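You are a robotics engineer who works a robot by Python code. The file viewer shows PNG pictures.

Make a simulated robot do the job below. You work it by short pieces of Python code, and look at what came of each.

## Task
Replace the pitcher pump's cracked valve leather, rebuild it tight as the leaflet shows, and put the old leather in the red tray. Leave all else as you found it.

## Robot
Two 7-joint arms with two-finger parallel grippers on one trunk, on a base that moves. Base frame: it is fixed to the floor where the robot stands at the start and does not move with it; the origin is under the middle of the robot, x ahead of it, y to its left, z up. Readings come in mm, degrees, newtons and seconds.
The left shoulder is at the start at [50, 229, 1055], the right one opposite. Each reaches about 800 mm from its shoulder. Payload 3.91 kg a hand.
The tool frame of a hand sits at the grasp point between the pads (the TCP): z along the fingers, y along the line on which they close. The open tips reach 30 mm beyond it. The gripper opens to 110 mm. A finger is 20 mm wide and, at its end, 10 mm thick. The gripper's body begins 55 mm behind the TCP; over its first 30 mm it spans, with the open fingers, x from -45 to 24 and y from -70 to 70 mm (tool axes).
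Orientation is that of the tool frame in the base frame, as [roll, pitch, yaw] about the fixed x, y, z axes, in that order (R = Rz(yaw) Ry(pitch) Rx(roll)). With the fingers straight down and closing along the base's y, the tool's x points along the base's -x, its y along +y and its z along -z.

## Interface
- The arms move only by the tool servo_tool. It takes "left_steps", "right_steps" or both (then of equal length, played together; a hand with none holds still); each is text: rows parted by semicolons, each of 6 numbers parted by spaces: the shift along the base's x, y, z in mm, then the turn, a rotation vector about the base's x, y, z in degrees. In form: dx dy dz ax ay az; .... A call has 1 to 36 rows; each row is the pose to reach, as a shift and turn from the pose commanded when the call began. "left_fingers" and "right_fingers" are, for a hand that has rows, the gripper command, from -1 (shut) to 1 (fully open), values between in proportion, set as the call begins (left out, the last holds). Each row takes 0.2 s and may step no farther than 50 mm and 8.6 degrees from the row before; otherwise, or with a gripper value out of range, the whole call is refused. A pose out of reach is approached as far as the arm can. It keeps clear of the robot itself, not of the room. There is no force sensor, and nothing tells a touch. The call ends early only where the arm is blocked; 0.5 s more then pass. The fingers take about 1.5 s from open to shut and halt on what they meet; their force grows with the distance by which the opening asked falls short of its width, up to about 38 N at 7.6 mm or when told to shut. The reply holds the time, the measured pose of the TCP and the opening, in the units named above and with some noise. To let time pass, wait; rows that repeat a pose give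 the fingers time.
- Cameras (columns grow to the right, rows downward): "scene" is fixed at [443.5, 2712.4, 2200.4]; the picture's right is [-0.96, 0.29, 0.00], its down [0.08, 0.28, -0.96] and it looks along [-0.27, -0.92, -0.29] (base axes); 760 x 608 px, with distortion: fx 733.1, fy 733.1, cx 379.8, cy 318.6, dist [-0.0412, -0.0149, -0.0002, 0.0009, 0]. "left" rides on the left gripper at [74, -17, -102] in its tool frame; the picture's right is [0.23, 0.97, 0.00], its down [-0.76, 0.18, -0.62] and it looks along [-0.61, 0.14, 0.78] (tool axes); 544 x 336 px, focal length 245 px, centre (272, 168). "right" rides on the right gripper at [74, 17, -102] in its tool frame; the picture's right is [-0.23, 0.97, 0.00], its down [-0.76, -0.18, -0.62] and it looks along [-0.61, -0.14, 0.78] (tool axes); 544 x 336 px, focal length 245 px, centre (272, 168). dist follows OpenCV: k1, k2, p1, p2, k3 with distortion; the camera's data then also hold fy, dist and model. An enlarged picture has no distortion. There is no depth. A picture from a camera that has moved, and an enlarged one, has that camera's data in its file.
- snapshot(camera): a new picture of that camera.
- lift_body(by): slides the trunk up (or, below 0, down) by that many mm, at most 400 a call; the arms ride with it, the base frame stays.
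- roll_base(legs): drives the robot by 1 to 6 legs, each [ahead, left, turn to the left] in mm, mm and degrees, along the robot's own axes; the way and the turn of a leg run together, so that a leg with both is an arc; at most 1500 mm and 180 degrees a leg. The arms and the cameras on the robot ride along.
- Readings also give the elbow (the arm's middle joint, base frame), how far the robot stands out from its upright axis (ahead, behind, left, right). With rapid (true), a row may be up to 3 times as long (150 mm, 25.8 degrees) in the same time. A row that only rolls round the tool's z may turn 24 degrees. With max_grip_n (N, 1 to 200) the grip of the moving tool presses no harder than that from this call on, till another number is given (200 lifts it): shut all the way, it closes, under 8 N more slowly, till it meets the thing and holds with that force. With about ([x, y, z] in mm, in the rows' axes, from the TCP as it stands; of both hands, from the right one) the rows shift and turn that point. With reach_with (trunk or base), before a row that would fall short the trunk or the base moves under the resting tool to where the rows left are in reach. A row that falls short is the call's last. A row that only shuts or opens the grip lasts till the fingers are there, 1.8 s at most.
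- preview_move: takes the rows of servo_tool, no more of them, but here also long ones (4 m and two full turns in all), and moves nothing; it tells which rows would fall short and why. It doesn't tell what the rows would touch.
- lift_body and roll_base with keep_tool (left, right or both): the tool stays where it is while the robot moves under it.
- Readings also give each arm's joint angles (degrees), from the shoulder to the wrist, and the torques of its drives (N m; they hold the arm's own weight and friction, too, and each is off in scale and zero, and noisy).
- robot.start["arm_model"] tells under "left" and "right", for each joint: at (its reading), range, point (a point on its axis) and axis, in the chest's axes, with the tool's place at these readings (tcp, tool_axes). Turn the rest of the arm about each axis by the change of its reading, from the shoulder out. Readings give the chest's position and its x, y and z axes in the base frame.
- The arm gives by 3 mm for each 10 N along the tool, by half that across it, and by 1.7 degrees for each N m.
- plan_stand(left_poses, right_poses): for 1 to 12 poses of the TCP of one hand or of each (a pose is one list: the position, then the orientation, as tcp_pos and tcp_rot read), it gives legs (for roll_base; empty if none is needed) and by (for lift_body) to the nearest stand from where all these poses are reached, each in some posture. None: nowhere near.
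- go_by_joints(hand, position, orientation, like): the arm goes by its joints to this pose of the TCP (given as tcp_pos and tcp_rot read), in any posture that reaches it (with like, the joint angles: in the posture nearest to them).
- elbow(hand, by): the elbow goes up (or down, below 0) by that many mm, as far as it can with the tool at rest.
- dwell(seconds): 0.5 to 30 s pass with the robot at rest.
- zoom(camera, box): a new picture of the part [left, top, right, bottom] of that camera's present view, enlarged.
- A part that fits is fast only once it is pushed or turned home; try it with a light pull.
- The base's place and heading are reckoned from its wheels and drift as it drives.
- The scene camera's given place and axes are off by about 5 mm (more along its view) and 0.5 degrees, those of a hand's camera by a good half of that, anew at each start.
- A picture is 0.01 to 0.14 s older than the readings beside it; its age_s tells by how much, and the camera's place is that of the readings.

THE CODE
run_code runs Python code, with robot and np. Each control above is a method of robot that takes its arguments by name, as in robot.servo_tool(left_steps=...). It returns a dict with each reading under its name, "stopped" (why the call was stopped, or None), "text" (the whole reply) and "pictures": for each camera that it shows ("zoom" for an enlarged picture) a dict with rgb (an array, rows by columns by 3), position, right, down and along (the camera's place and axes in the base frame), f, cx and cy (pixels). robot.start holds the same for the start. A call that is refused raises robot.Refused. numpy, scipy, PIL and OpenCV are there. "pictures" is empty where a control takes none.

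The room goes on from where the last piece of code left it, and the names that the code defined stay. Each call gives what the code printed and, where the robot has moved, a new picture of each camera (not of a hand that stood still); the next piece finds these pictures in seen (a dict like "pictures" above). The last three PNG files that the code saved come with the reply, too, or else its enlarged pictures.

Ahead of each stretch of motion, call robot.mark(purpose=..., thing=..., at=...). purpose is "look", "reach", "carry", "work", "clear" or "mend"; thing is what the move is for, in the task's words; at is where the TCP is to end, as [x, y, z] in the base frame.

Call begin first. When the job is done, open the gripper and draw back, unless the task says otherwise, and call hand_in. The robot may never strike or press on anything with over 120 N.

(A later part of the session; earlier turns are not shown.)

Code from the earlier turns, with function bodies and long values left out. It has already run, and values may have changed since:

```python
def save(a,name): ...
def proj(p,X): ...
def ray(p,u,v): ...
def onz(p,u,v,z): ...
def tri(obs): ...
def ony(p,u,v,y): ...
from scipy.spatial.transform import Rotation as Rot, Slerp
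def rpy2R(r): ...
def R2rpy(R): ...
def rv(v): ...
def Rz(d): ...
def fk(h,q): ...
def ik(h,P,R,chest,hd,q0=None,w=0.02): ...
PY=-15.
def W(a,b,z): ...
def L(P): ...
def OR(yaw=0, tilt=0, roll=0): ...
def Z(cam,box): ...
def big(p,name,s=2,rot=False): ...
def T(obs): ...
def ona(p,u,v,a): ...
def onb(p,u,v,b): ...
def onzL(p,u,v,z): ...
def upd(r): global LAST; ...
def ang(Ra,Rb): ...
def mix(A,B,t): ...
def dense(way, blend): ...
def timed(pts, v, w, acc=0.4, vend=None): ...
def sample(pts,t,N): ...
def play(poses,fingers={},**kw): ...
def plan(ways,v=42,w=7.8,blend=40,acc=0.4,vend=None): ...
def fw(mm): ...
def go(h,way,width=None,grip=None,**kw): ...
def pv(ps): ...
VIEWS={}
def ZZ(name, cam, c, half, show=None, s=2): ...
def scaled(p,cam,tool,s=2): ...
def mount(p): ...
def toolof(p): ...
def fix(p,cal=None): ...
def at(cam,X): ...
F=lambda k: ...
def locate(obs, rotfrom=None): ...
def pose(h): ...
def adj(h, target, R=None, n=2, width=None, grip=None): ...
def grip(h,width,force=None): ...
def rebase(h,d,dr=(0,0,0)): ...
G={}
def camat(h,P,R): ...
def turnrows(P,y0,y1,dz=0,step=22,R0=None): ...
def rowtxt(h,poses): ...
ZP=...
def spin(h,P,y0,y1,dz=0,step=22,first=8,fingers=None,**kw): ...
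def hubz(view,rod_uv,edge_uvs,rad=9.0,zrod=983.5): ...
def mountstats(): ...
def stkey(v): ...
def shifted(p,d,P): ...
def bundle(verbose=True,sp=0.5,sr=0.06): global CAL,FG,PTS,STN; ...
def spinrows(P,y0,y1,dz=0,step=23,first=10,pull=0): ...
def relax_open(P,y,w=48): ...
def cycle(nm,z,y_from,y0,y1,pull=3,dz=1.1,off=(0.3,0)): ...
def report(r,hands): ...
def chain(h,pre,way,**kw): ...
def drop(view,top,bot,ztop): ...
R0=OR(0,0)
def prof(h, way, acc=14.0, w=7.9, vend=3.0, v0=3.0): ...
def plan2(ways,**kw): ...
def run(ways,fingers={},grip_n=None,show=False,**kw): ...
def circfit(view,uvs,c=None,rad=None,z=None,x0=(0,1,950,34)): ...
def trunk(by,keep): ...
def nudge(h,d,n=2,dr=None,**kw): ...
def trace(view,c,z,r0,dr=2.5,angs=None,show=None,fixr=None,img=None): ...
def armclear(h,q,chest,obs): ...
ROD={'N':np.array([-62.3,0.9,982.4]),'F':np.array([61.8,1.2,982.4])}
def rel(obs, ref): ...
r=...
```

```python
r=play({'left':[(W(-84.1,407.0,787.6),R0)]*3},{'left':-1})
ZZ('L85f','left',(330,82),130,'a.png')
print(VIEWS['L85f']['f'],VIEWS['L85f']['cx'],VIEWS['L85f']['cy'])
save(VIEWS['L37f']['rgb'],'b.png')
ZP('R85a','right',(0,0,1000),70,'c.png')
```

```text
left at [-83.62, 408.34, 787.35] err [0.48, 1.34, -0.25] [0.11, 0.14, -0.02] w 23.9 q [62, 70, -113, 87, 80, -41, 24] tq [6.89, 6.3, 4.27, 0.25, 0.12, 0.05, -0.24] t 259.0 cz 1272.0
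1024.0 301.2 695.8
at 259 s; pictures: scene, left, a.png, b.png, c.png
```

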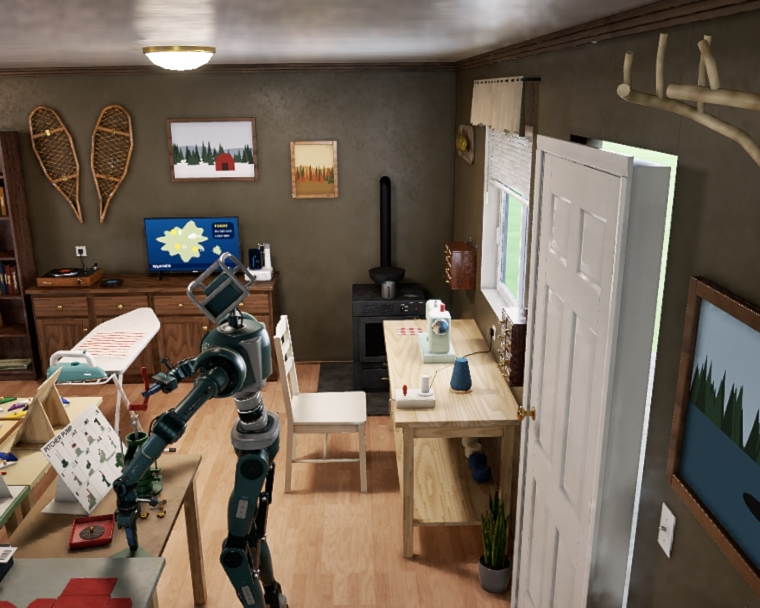

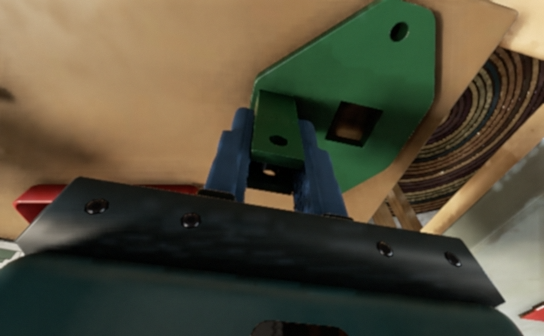

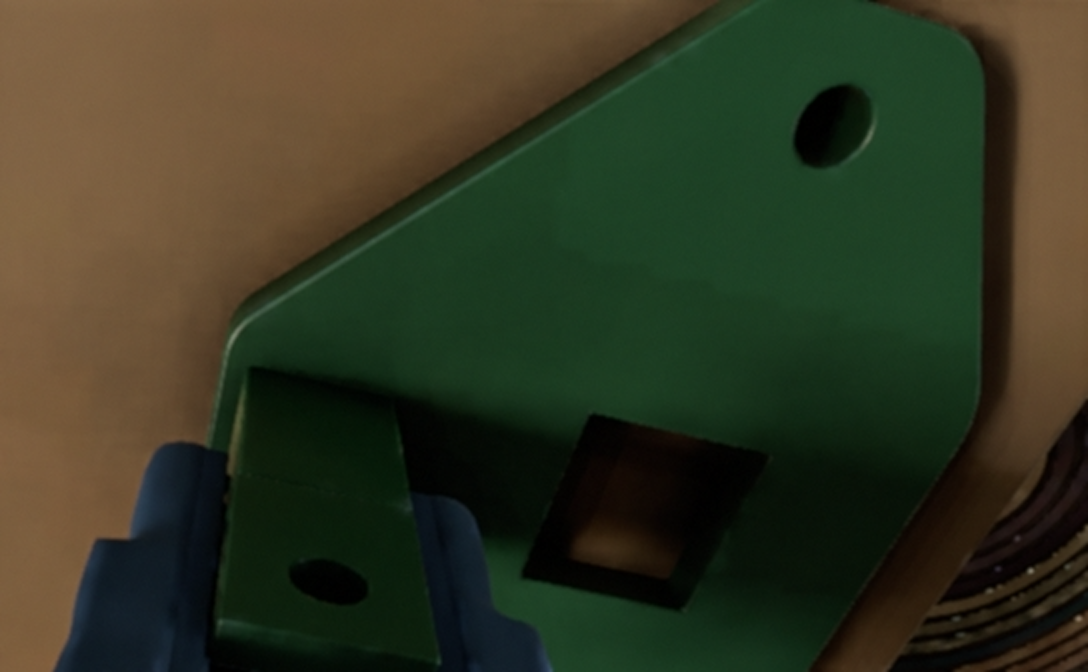

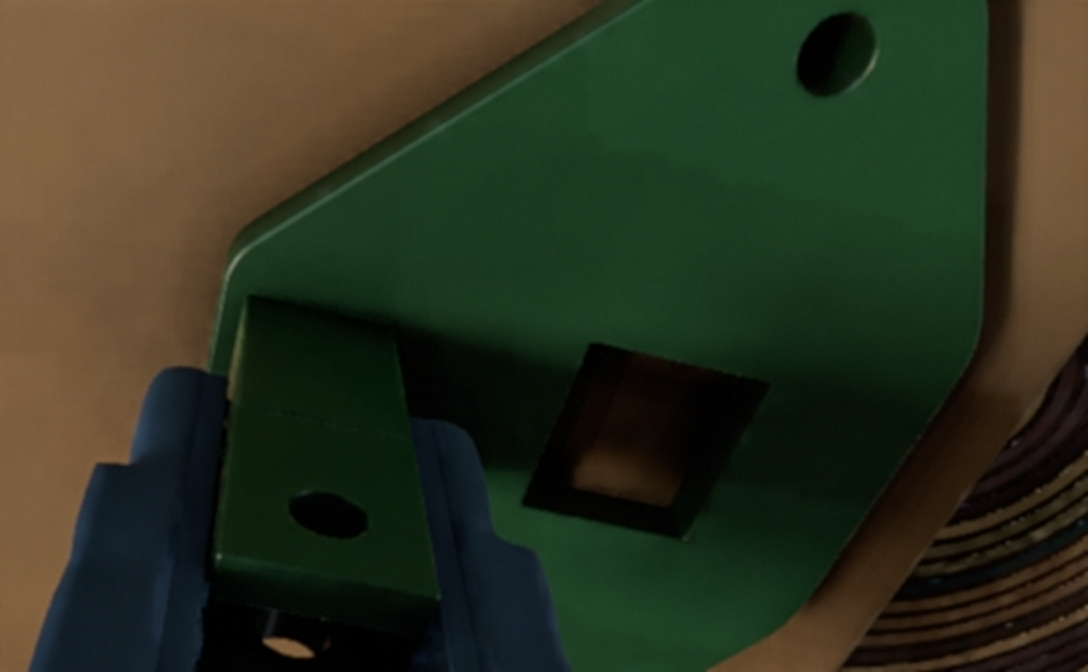

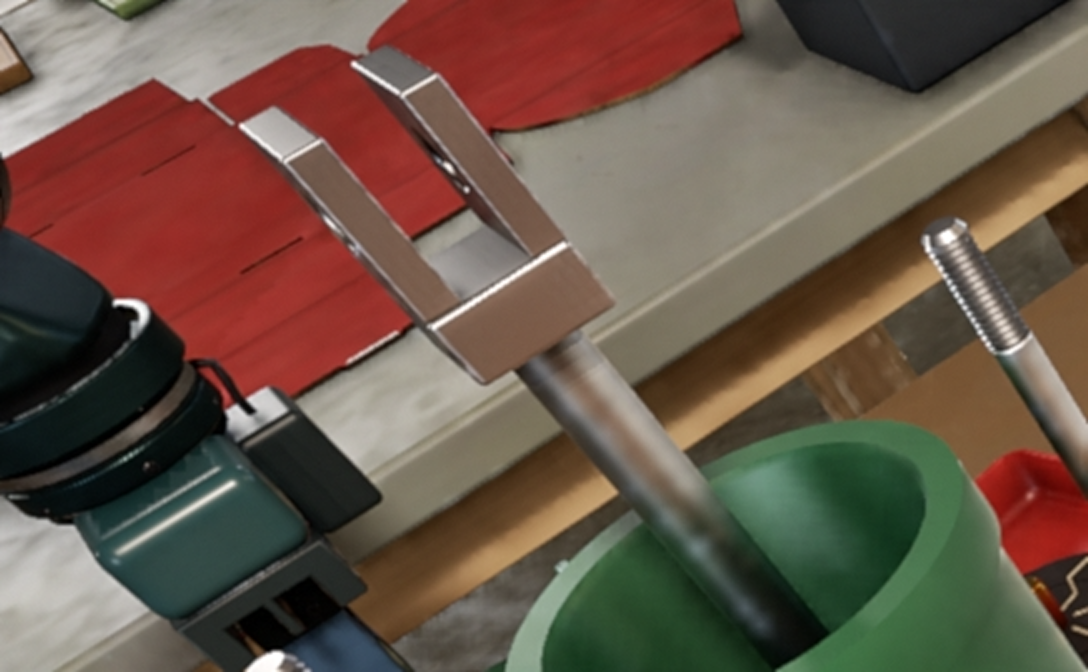

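```python
G['cap2']=pose('left')
robot.mark(purpose='carry',thing='cap',at=W(-0.5,-58.8,1020).round(0).tolist())
r=run({'left':[(W(-84,408,900),R0,35,60),(W(-45,230,1130),R0,45,90),(W(-0.5,-58.8,1135),R0,40,18),(W(-0.5,-58.8,1110),R0,10,0)]},acc=8,v0=5,vend=3,show=True)
if r:
    ZZ('L86f','left',(330,82),130,'a.png')
    ZP('R86a','right',(0,-10,1030),100,'b.png')
    ZZ('S86','scene',(138,418),36,'c.png',1)
```

```text
left [[-84, 407, 795], [-84, 407, 811], [-84, 407, 834], [-84, 406, 865], [-82, 397, 903], [-77, 376, 941], [-71, 349, 976], [-65, 322, 1011], [-59, 295, 1045], [-53, 267, 1079], [-47, 233, 1106], [-40, 193, 1124], [-33, 150, 1131], [-27, 111, 1132], [-21, 72, 1133], [-15, 33, 1133], [-9, -2, 1134], [-5, -30, 1134], [-2, -49, 1134], [-1, -58, 1127], [0, -59, 1116], [0, -59, 1110]]
left at [0.25, -58.48, 1110.47] err [0.75, 0.32, 0.47] [0.09, 0.2, -0.04] w 23.9 q [95, 14, -91, 95, 95, -90, 81] tq [16.5, 2.02, 8.75, -1.65, 0.07, -0.41, -0.2] t 264.1 cz 1271.8
at 264 s; pictures: scene, left, a.png, b.png, c.png
```

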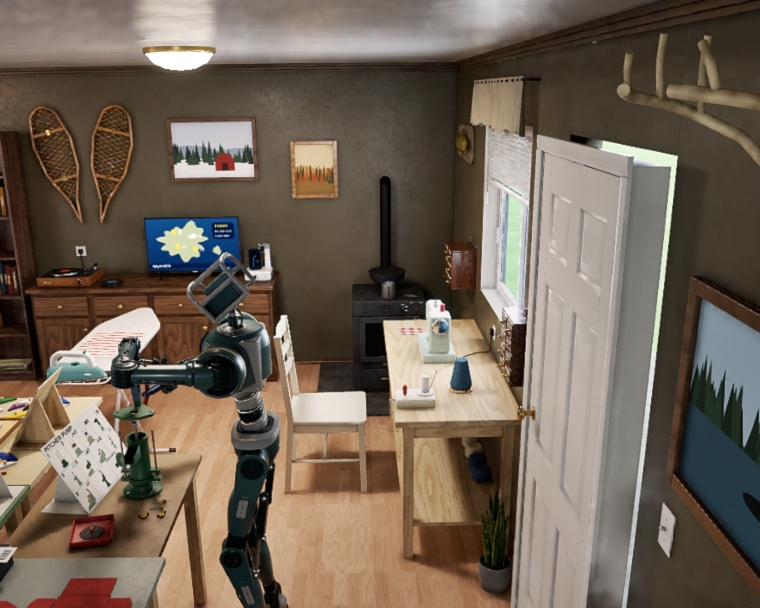

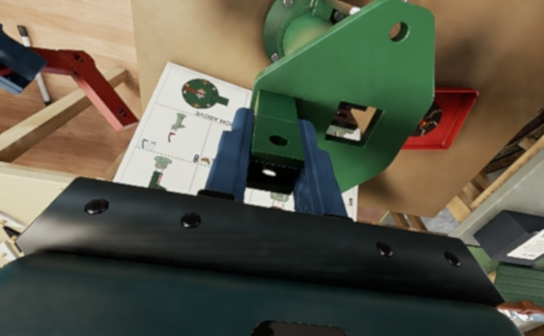

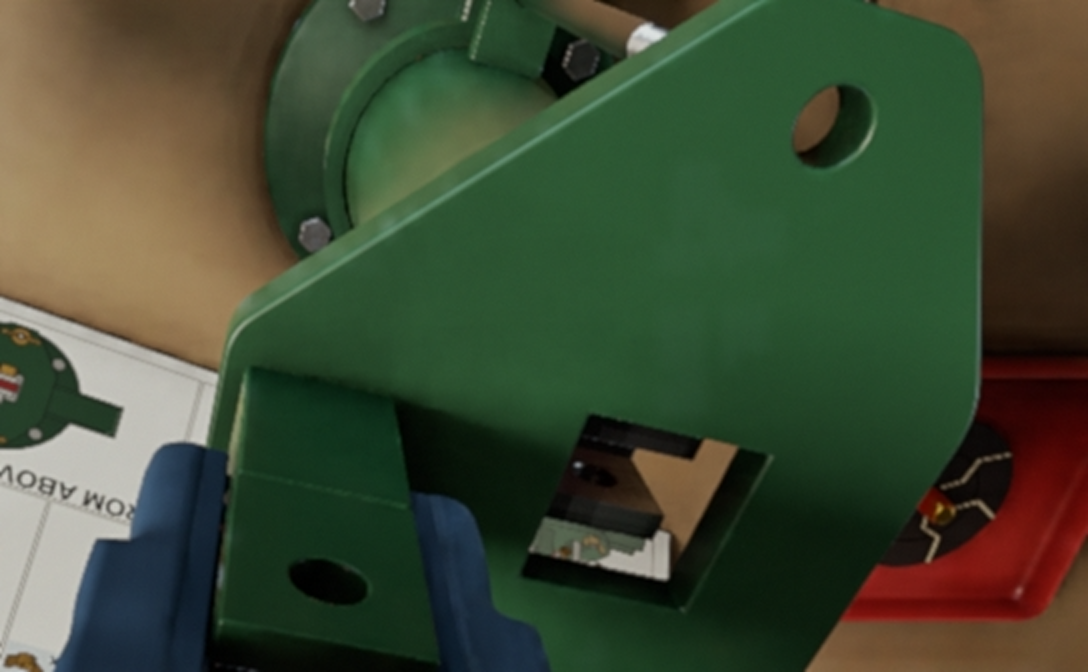

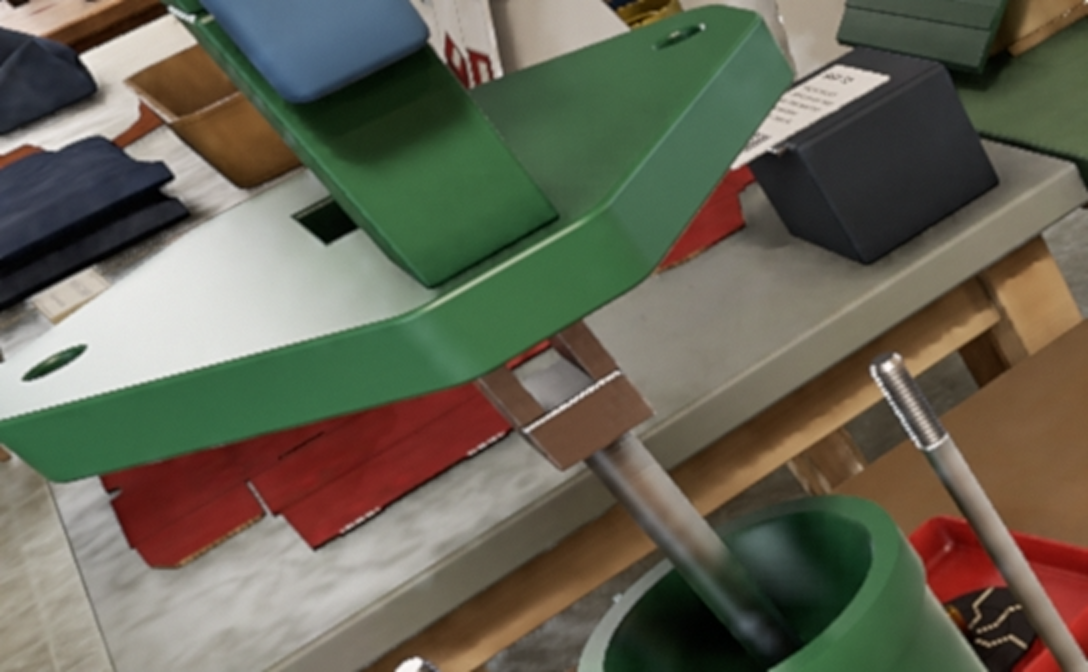

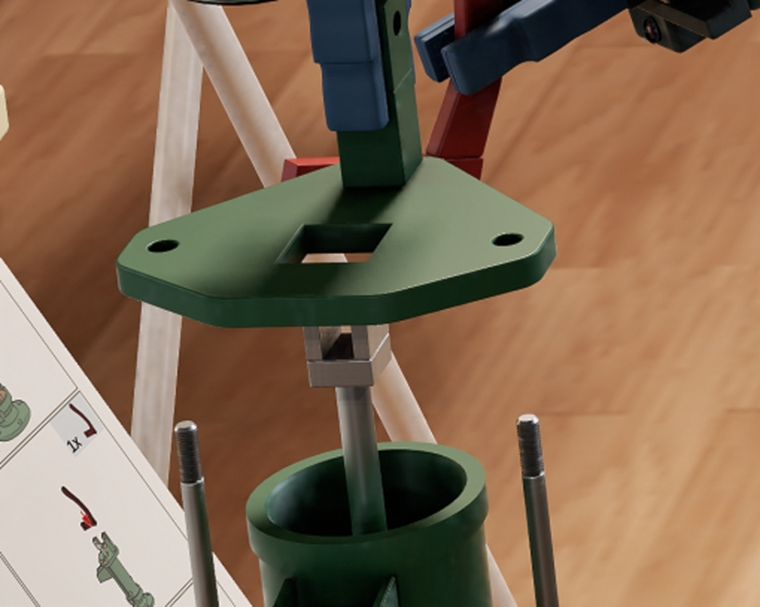

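```python
print(ROD)
p=F('L86f')
zt=1110.47-55.0
cs=[onzL(p,u,v,zt) for u,v in ((589,413),(774,454),(685,610),(521,576))]
print(np.round(cs,1),np.mean(cs,0))
print('near hole',onzL(p,835,126,zt))
p=F('L37f');print('L37f near hole rel TCP',onzL(p,837,54,788.9-55.45)-L(toolof(VIEWS['L37f'])[0]))
# holes by scene + right, relative to rods
for nm,us,ur,usr,urr in (('N',(508,240),(55,362),(527,418),(415,664)),('F',(163,246),(680,37),(186,425),(889,362))):
    print(nm,rel([('S86',us,usr),('R86a',ur,urr)],ROD[nm]))
```

```text
{'N': array([-62.3,   0.9, 982.4]), 'F': array([ 61.8,   1.2, 982.4])}
[[ -17.4  -15.4 1055.5]
 [ -17.8   17.1 1055.5]
 [  13.9   16.9 1055.5]
 [  14.   -15.  1055.5]] [  -1.8    0.9 1055.5]
near hole [ -63.2    0.8 1055.5]
L37f near hole rel TCP [-63.   59.8 -55.5]
N (array([ -63.2,    2.7, 1054. ]), [array([1.6, 0.3]), array([ 2.3, -3.1])])
F (array([  61.6,    3.3, 1054.3]), [array([0.5, 0.6]), array([ 0.3, -2.2])])
at 264 s; pictures: none, as the robot has not moved
```

```python
r=run({'left':[(W(0.4,-58.7,1054),R0,14,0)]},acc=5,v0=4,vend=3,show=True)
if r:
    ZZ('L87f','left',(330,82),130,'a.png')
    ZP('R87a','right',(0,-10,990),100,'b.png')
    ZZ('S87','scene',(138,428),28,'c.png',1)
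```

```text
left [[0, -59, 1104], [0, -59, 1094], [0, -59, 1080], [0, -59, 1067], [0, -59, 1058], [0, -59, 1054]]
left at [0.44, -59.12, 1053.41] err [0.04, -0.42, -0.59] [0.03, 0.23, -0.03] w 23.9 q [90, 14, -95, 95, 90, -85, 81] tq [16.4, 2.01, 8.98, -0.67, 0.06, -0.35, -0.26] t 265.8 cz 1273.3
at 266 s; pictures: scene, left, a.png, b.png, c.png
```

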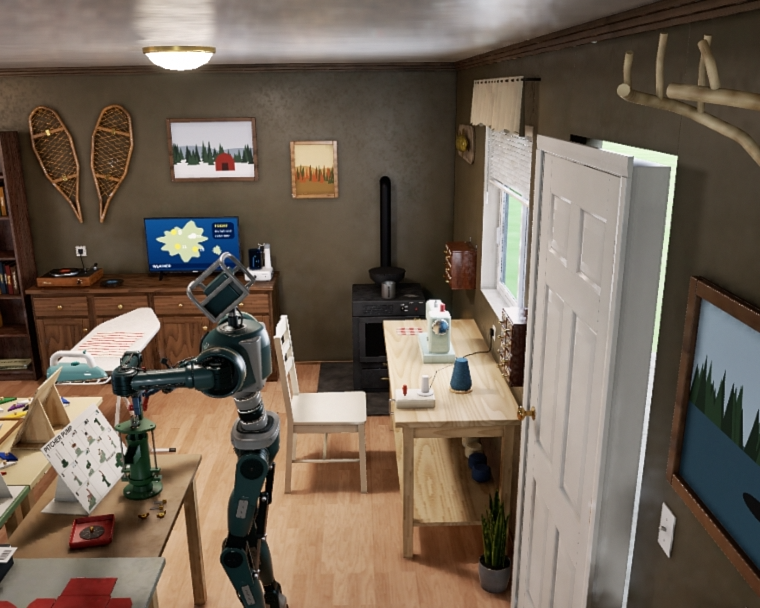

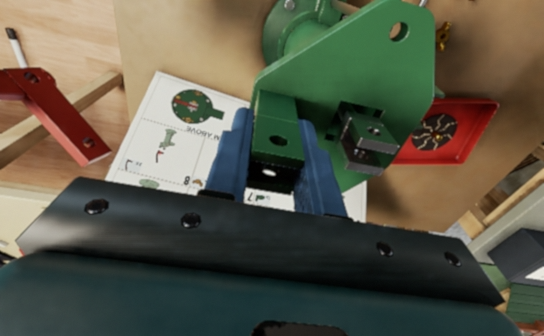

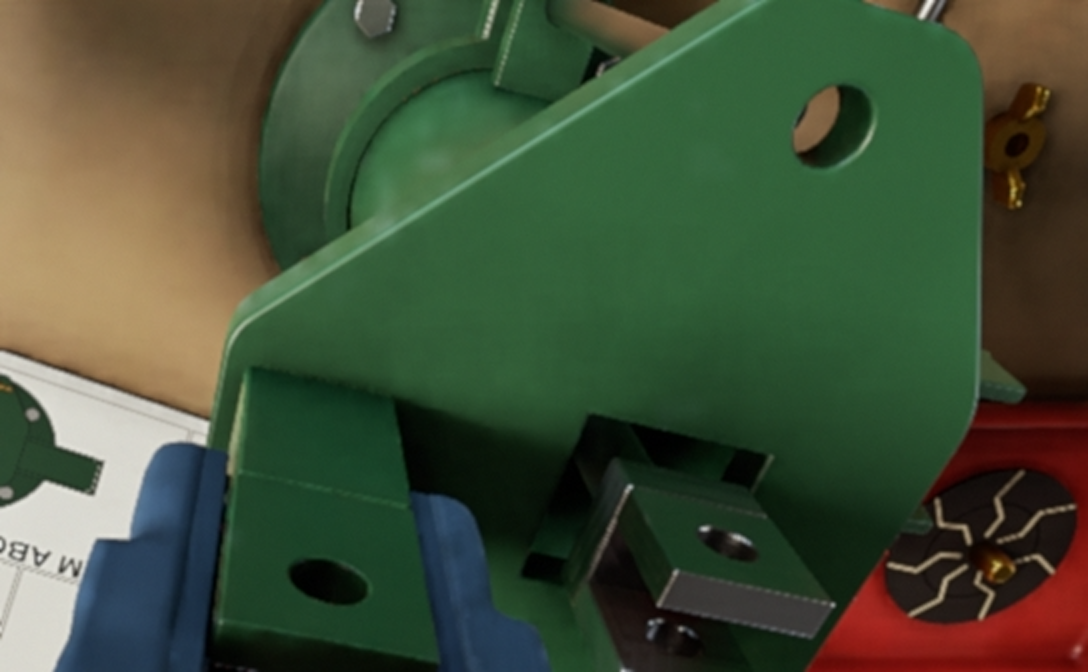

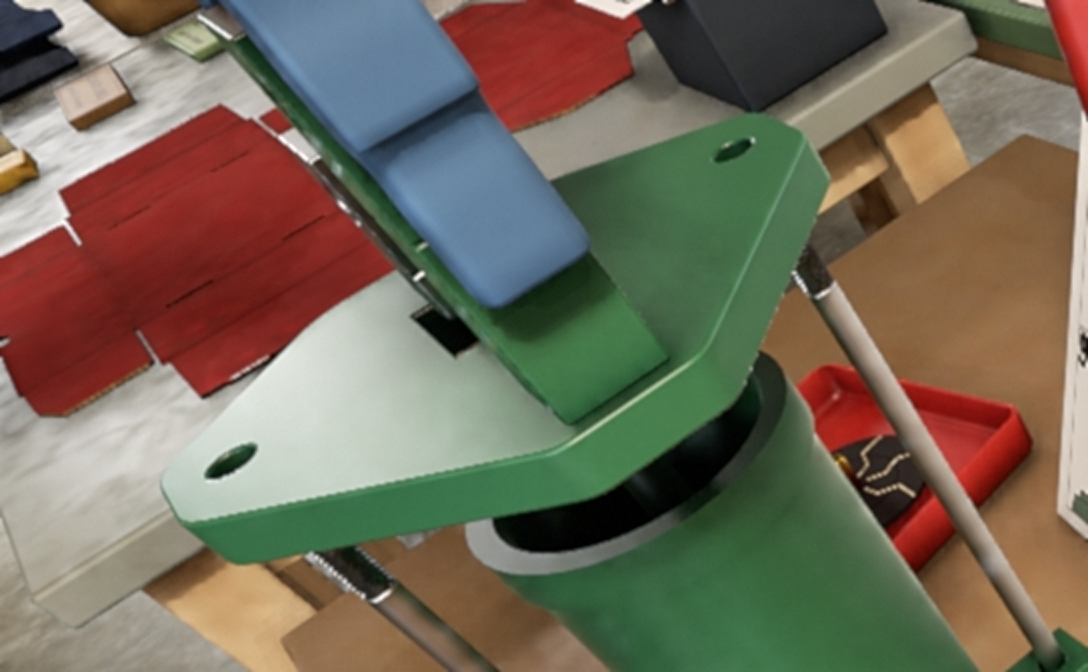

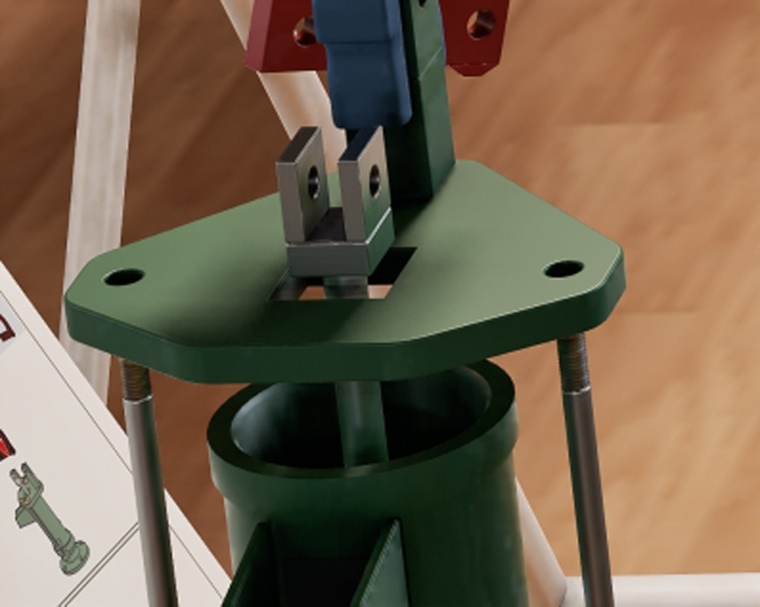

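```python
r=play({'left':[(W(0.4,-57.9,z),R0) for z in (1051,1048,1044,1039,1033,1027,1022,1018.5)]})
ZZ('L88f','left',(330,82),130,'a.png')
ZP('R88a','right',(0,-10,975),100,'b.png')
ZZ('S88','scene',(138,428),28,'c.png',1)
```

```text
left at [1.88, -59.34, 1026.42] err [1.48, -1.44, 7.92] [0.7, 1.02, -0.05] w 23.4 q [88, 13, -97, 92, 88, -83, 80] tq [10.63, 1.36, 3.68, 0.57, 0.1, -0.46, -0.15] t 267.7 cz 1272.7
at 268 s; pictures: scene, left, a.png, b.png, c.png
```

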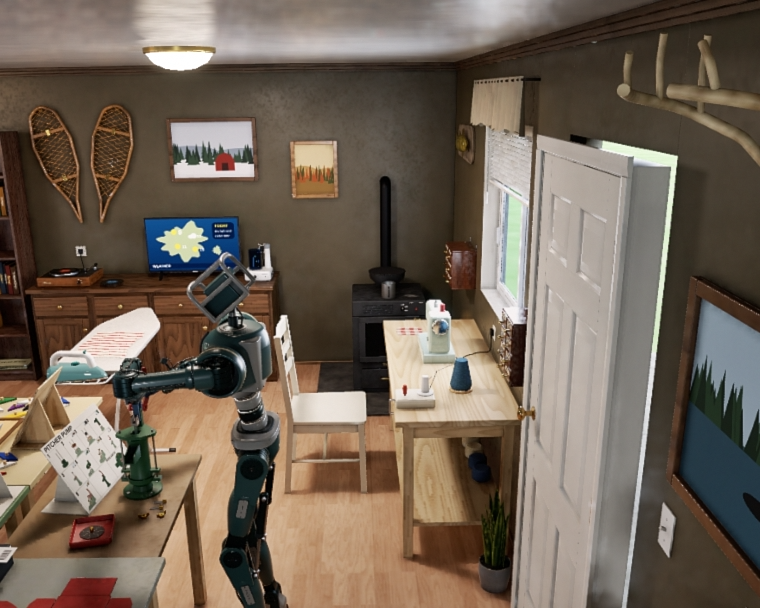

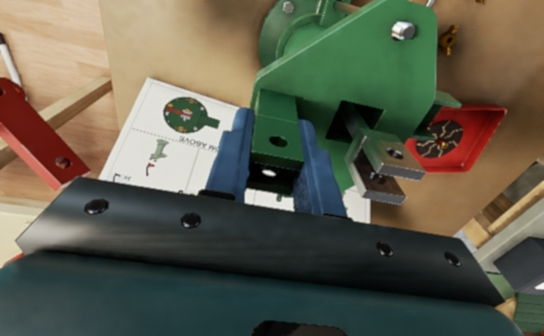

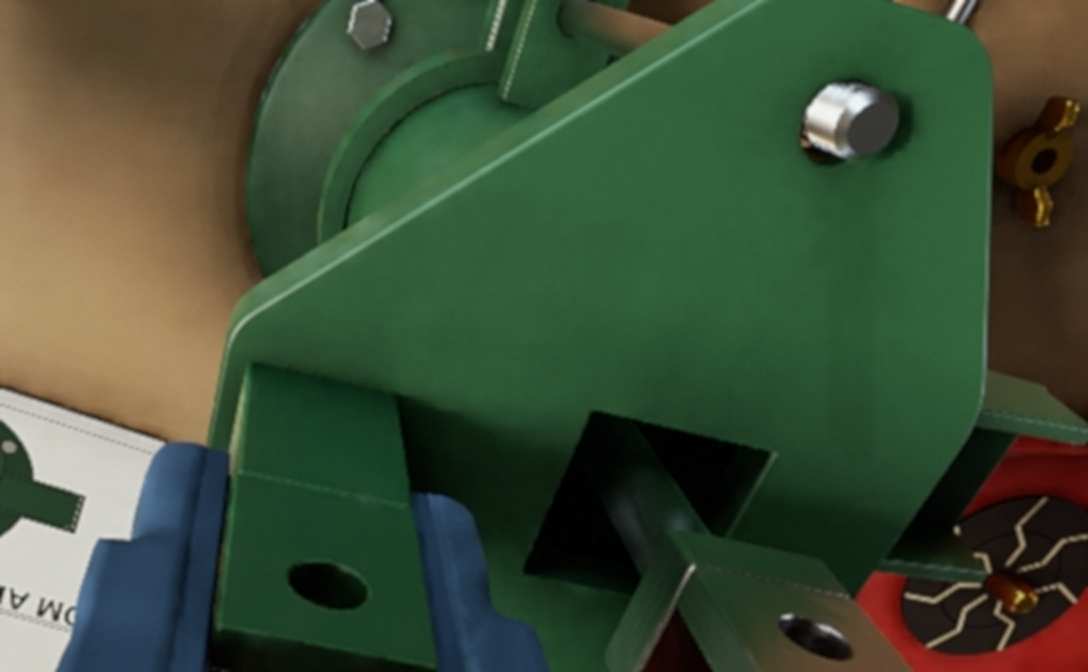

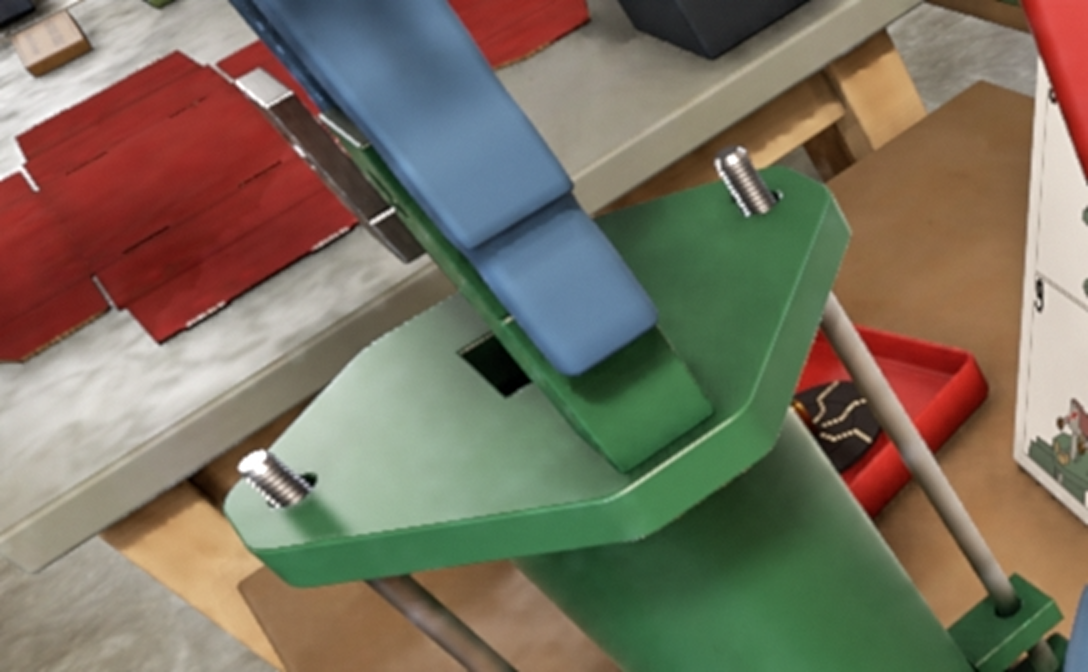

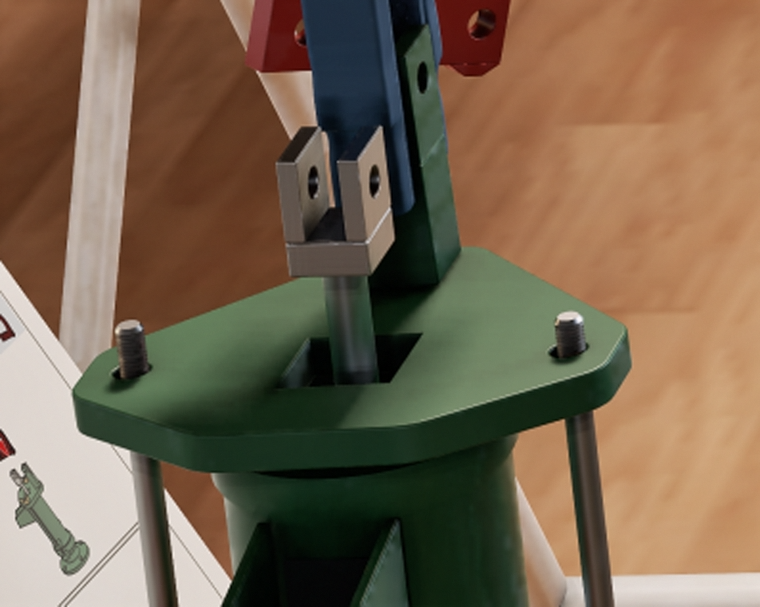

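```python
robot.mark(purpose='mend',thing='cap',at=W(-0.8,-58.5,1020).round(0).tolist())
r=play({'left':[(W(0,-58.2,1025),R0),(W(-0.9,-58.4,1029),R0),(W(-0.9,-58.4,1028),R0),(W(-0.9,-58.4,1025),R0),(W(-0.9,-58.4,1022),R0),(W(-0.9,-58.4,1019),R0)]})
ZZ('L89f','left',(330,82),130,'a.png')
ZP('R89a','right',(0,-10,975),100,'b.png')
ZZ('S89','scene',(138,428),28,'c.png',1)
```

```text
left at [1.09, -58.74, 1026.59] err [1.99, -0.34, 7.59] [0.92, 0.63, -0.13] w 23.9 q [88, 13, -97, 93, 88, -84, 81] tq [10.46, 1.25, 4.31, 0.12, 0.38, -0.4, -0.25] t 269.1 cz 1272.8
at 269 s; pictures: scene, a.png, b.png, c.png
```

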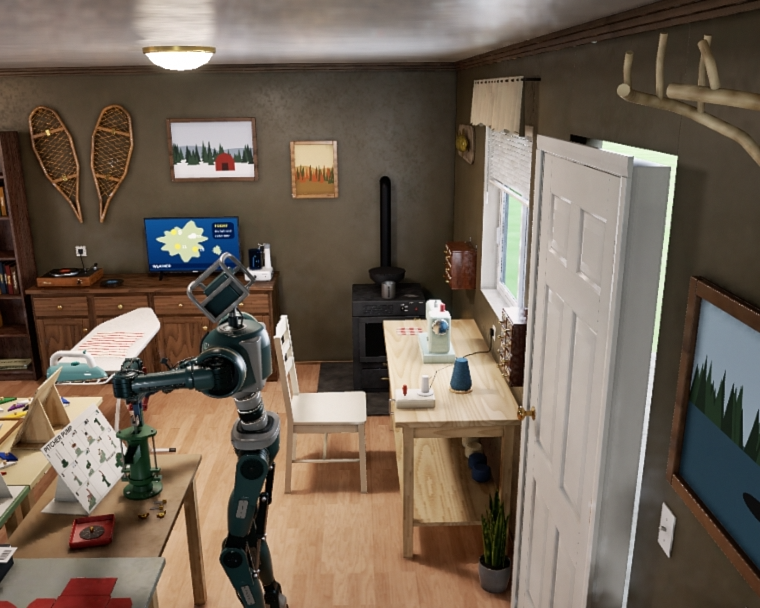

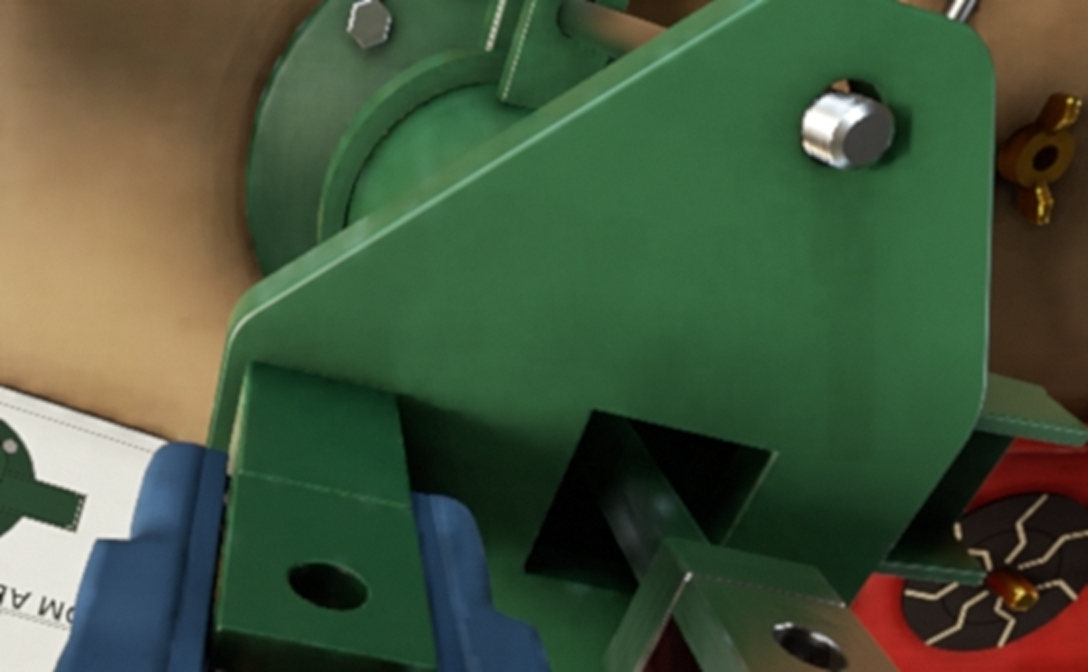

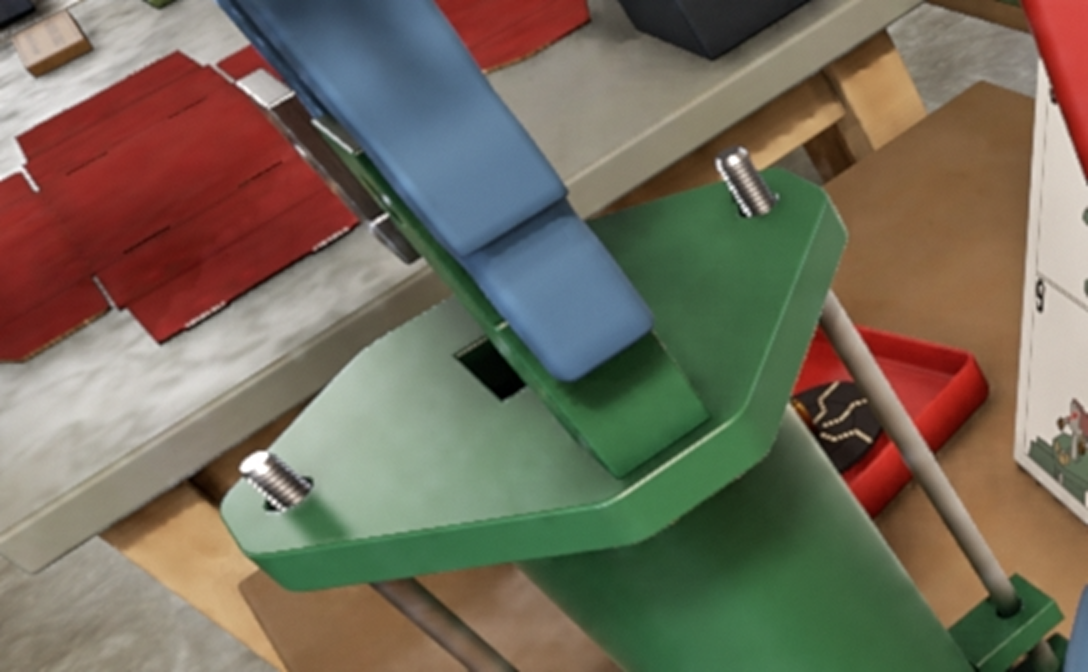

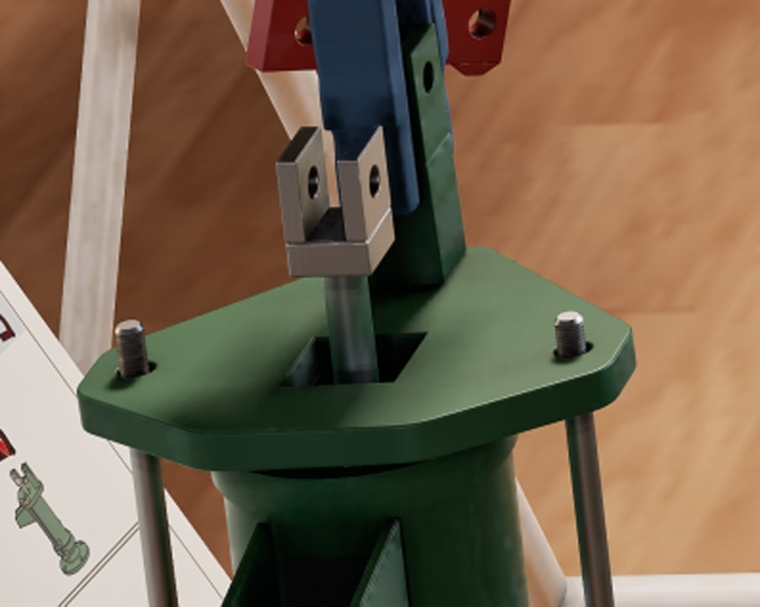

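```python
ZZ('L90n','left',(402,31),24,'a.png')
ZP('R90n','right',(-62,1,972),22,'b.png')
ZP('R90f','right',(62,1,972),22,'c.png')
```

```text
at 269 s; pictures: a.png, b.png, c.png
```

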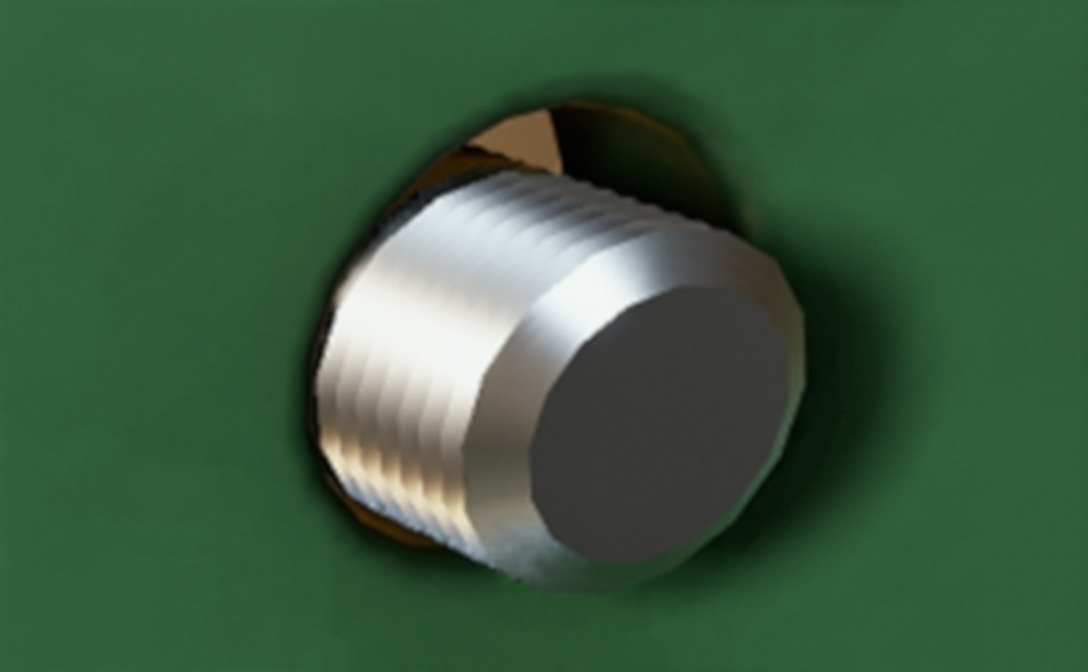

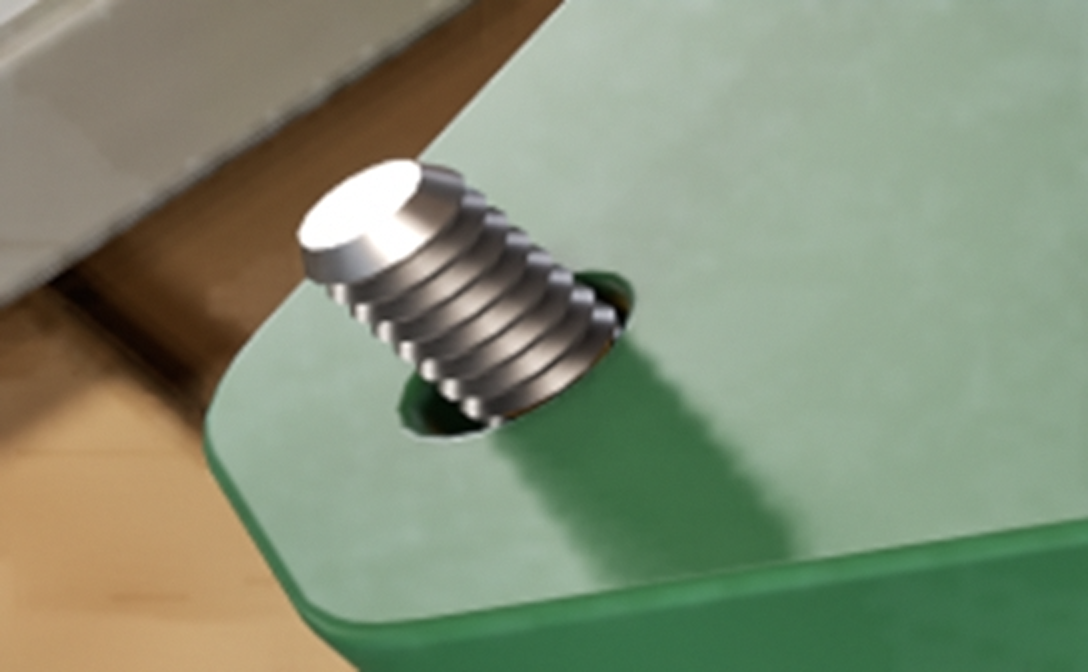

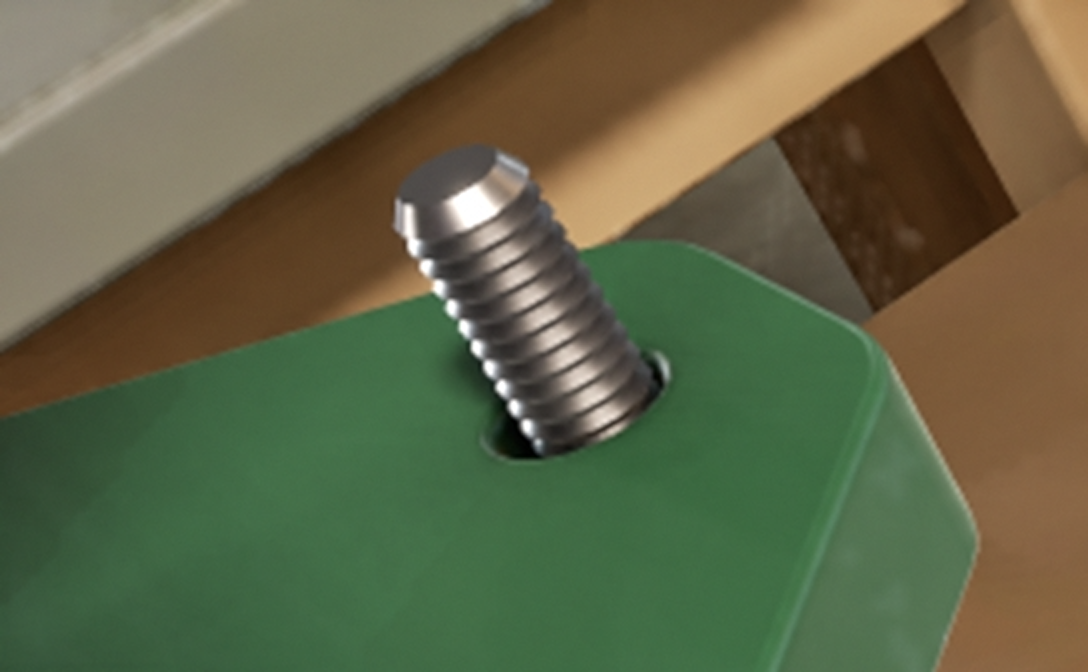

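```python
p=F('L90n')
rt=onzL(p,660,424,982.4);print('rod top',rt)
pts=[(311,385),(325,305),(375,228),(470,142),(560,103),(640,115),(700,165),(742,228),(325,470),(390,542)]
for z in (971,972,973,974):
    Q=np.array([onzL(p,u,v,z)[:2] for u,v in pts])
    A=np.c_[2*Q,np.ones(len(Q))];s=np.linalg.lstsq(A,(Q**2).sum(1),rcond=None)[0]
    print(z,s[:2],np.sqrt(s[2]+s[0]**2+s[1]**2))
# right camera
for nm,v,top,hole in (('N','R90n',(360,203),(517,353)),('F','R90f',(450,176),(576,405))):
    p=F(v);t=onb(p,*top,ROD[nm][1]);h=onb(p,*hole,ROD[nm][1]);print(nm,t,h,h-t)
print(rel([('L90n',(530,333),(660,424)),('R90n',(517,353),(360,203))],ROD['N']))
```

```text
rod top [-62.7   1.5 982.4]
971 [-63.1   3. ] 5.187254859242013
972 [-63.1   2.5] 5.154399031405391
973 [-63.2   2. ] 5.1215432035692405
974 [-63.2   1.5] 5.088687375732852
N [-62.5   0.9 981.8] [-62.9   0.9 972.3] [-0.4  0.  -9.5]
F [ 61.8   1.2 981.8] [ 61.    1.2 968. ] [ -0.8   0.  -13.7]
(array([-62.8,   1.7, 972.6]), [array([-0.2,  0.8]), array([-0.3,  0.3])])
at 269 s; pictures: none, as the robot has not moved
```

```python
r=play({'left':[(W(-0.3,-58.4,1025),R0),(W(0,-58.4,1030),R0)]})
ZZ('L91n','left',(402,31),24,'a.png')
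ZP('R91n','right',(-62,1,972),22,'b.png')
ZP('R91f','right',(62,1,972),22,'c.png')
```

```text
left at [-0.06, -56.93, 1029.99] err [-0.06, 1.47, -0.01] [0.02, 0.24, 0.1] w 23.9 q [88, 14, -96, 94, 88, -83, 81] tq [16.67, 1.23, 8.75, -0.57, 0.05, -0.77, -0.39] t 270.1 cz 1272.5
at 270 s; pictures: scene, left, a.png, b.png, c.png
```

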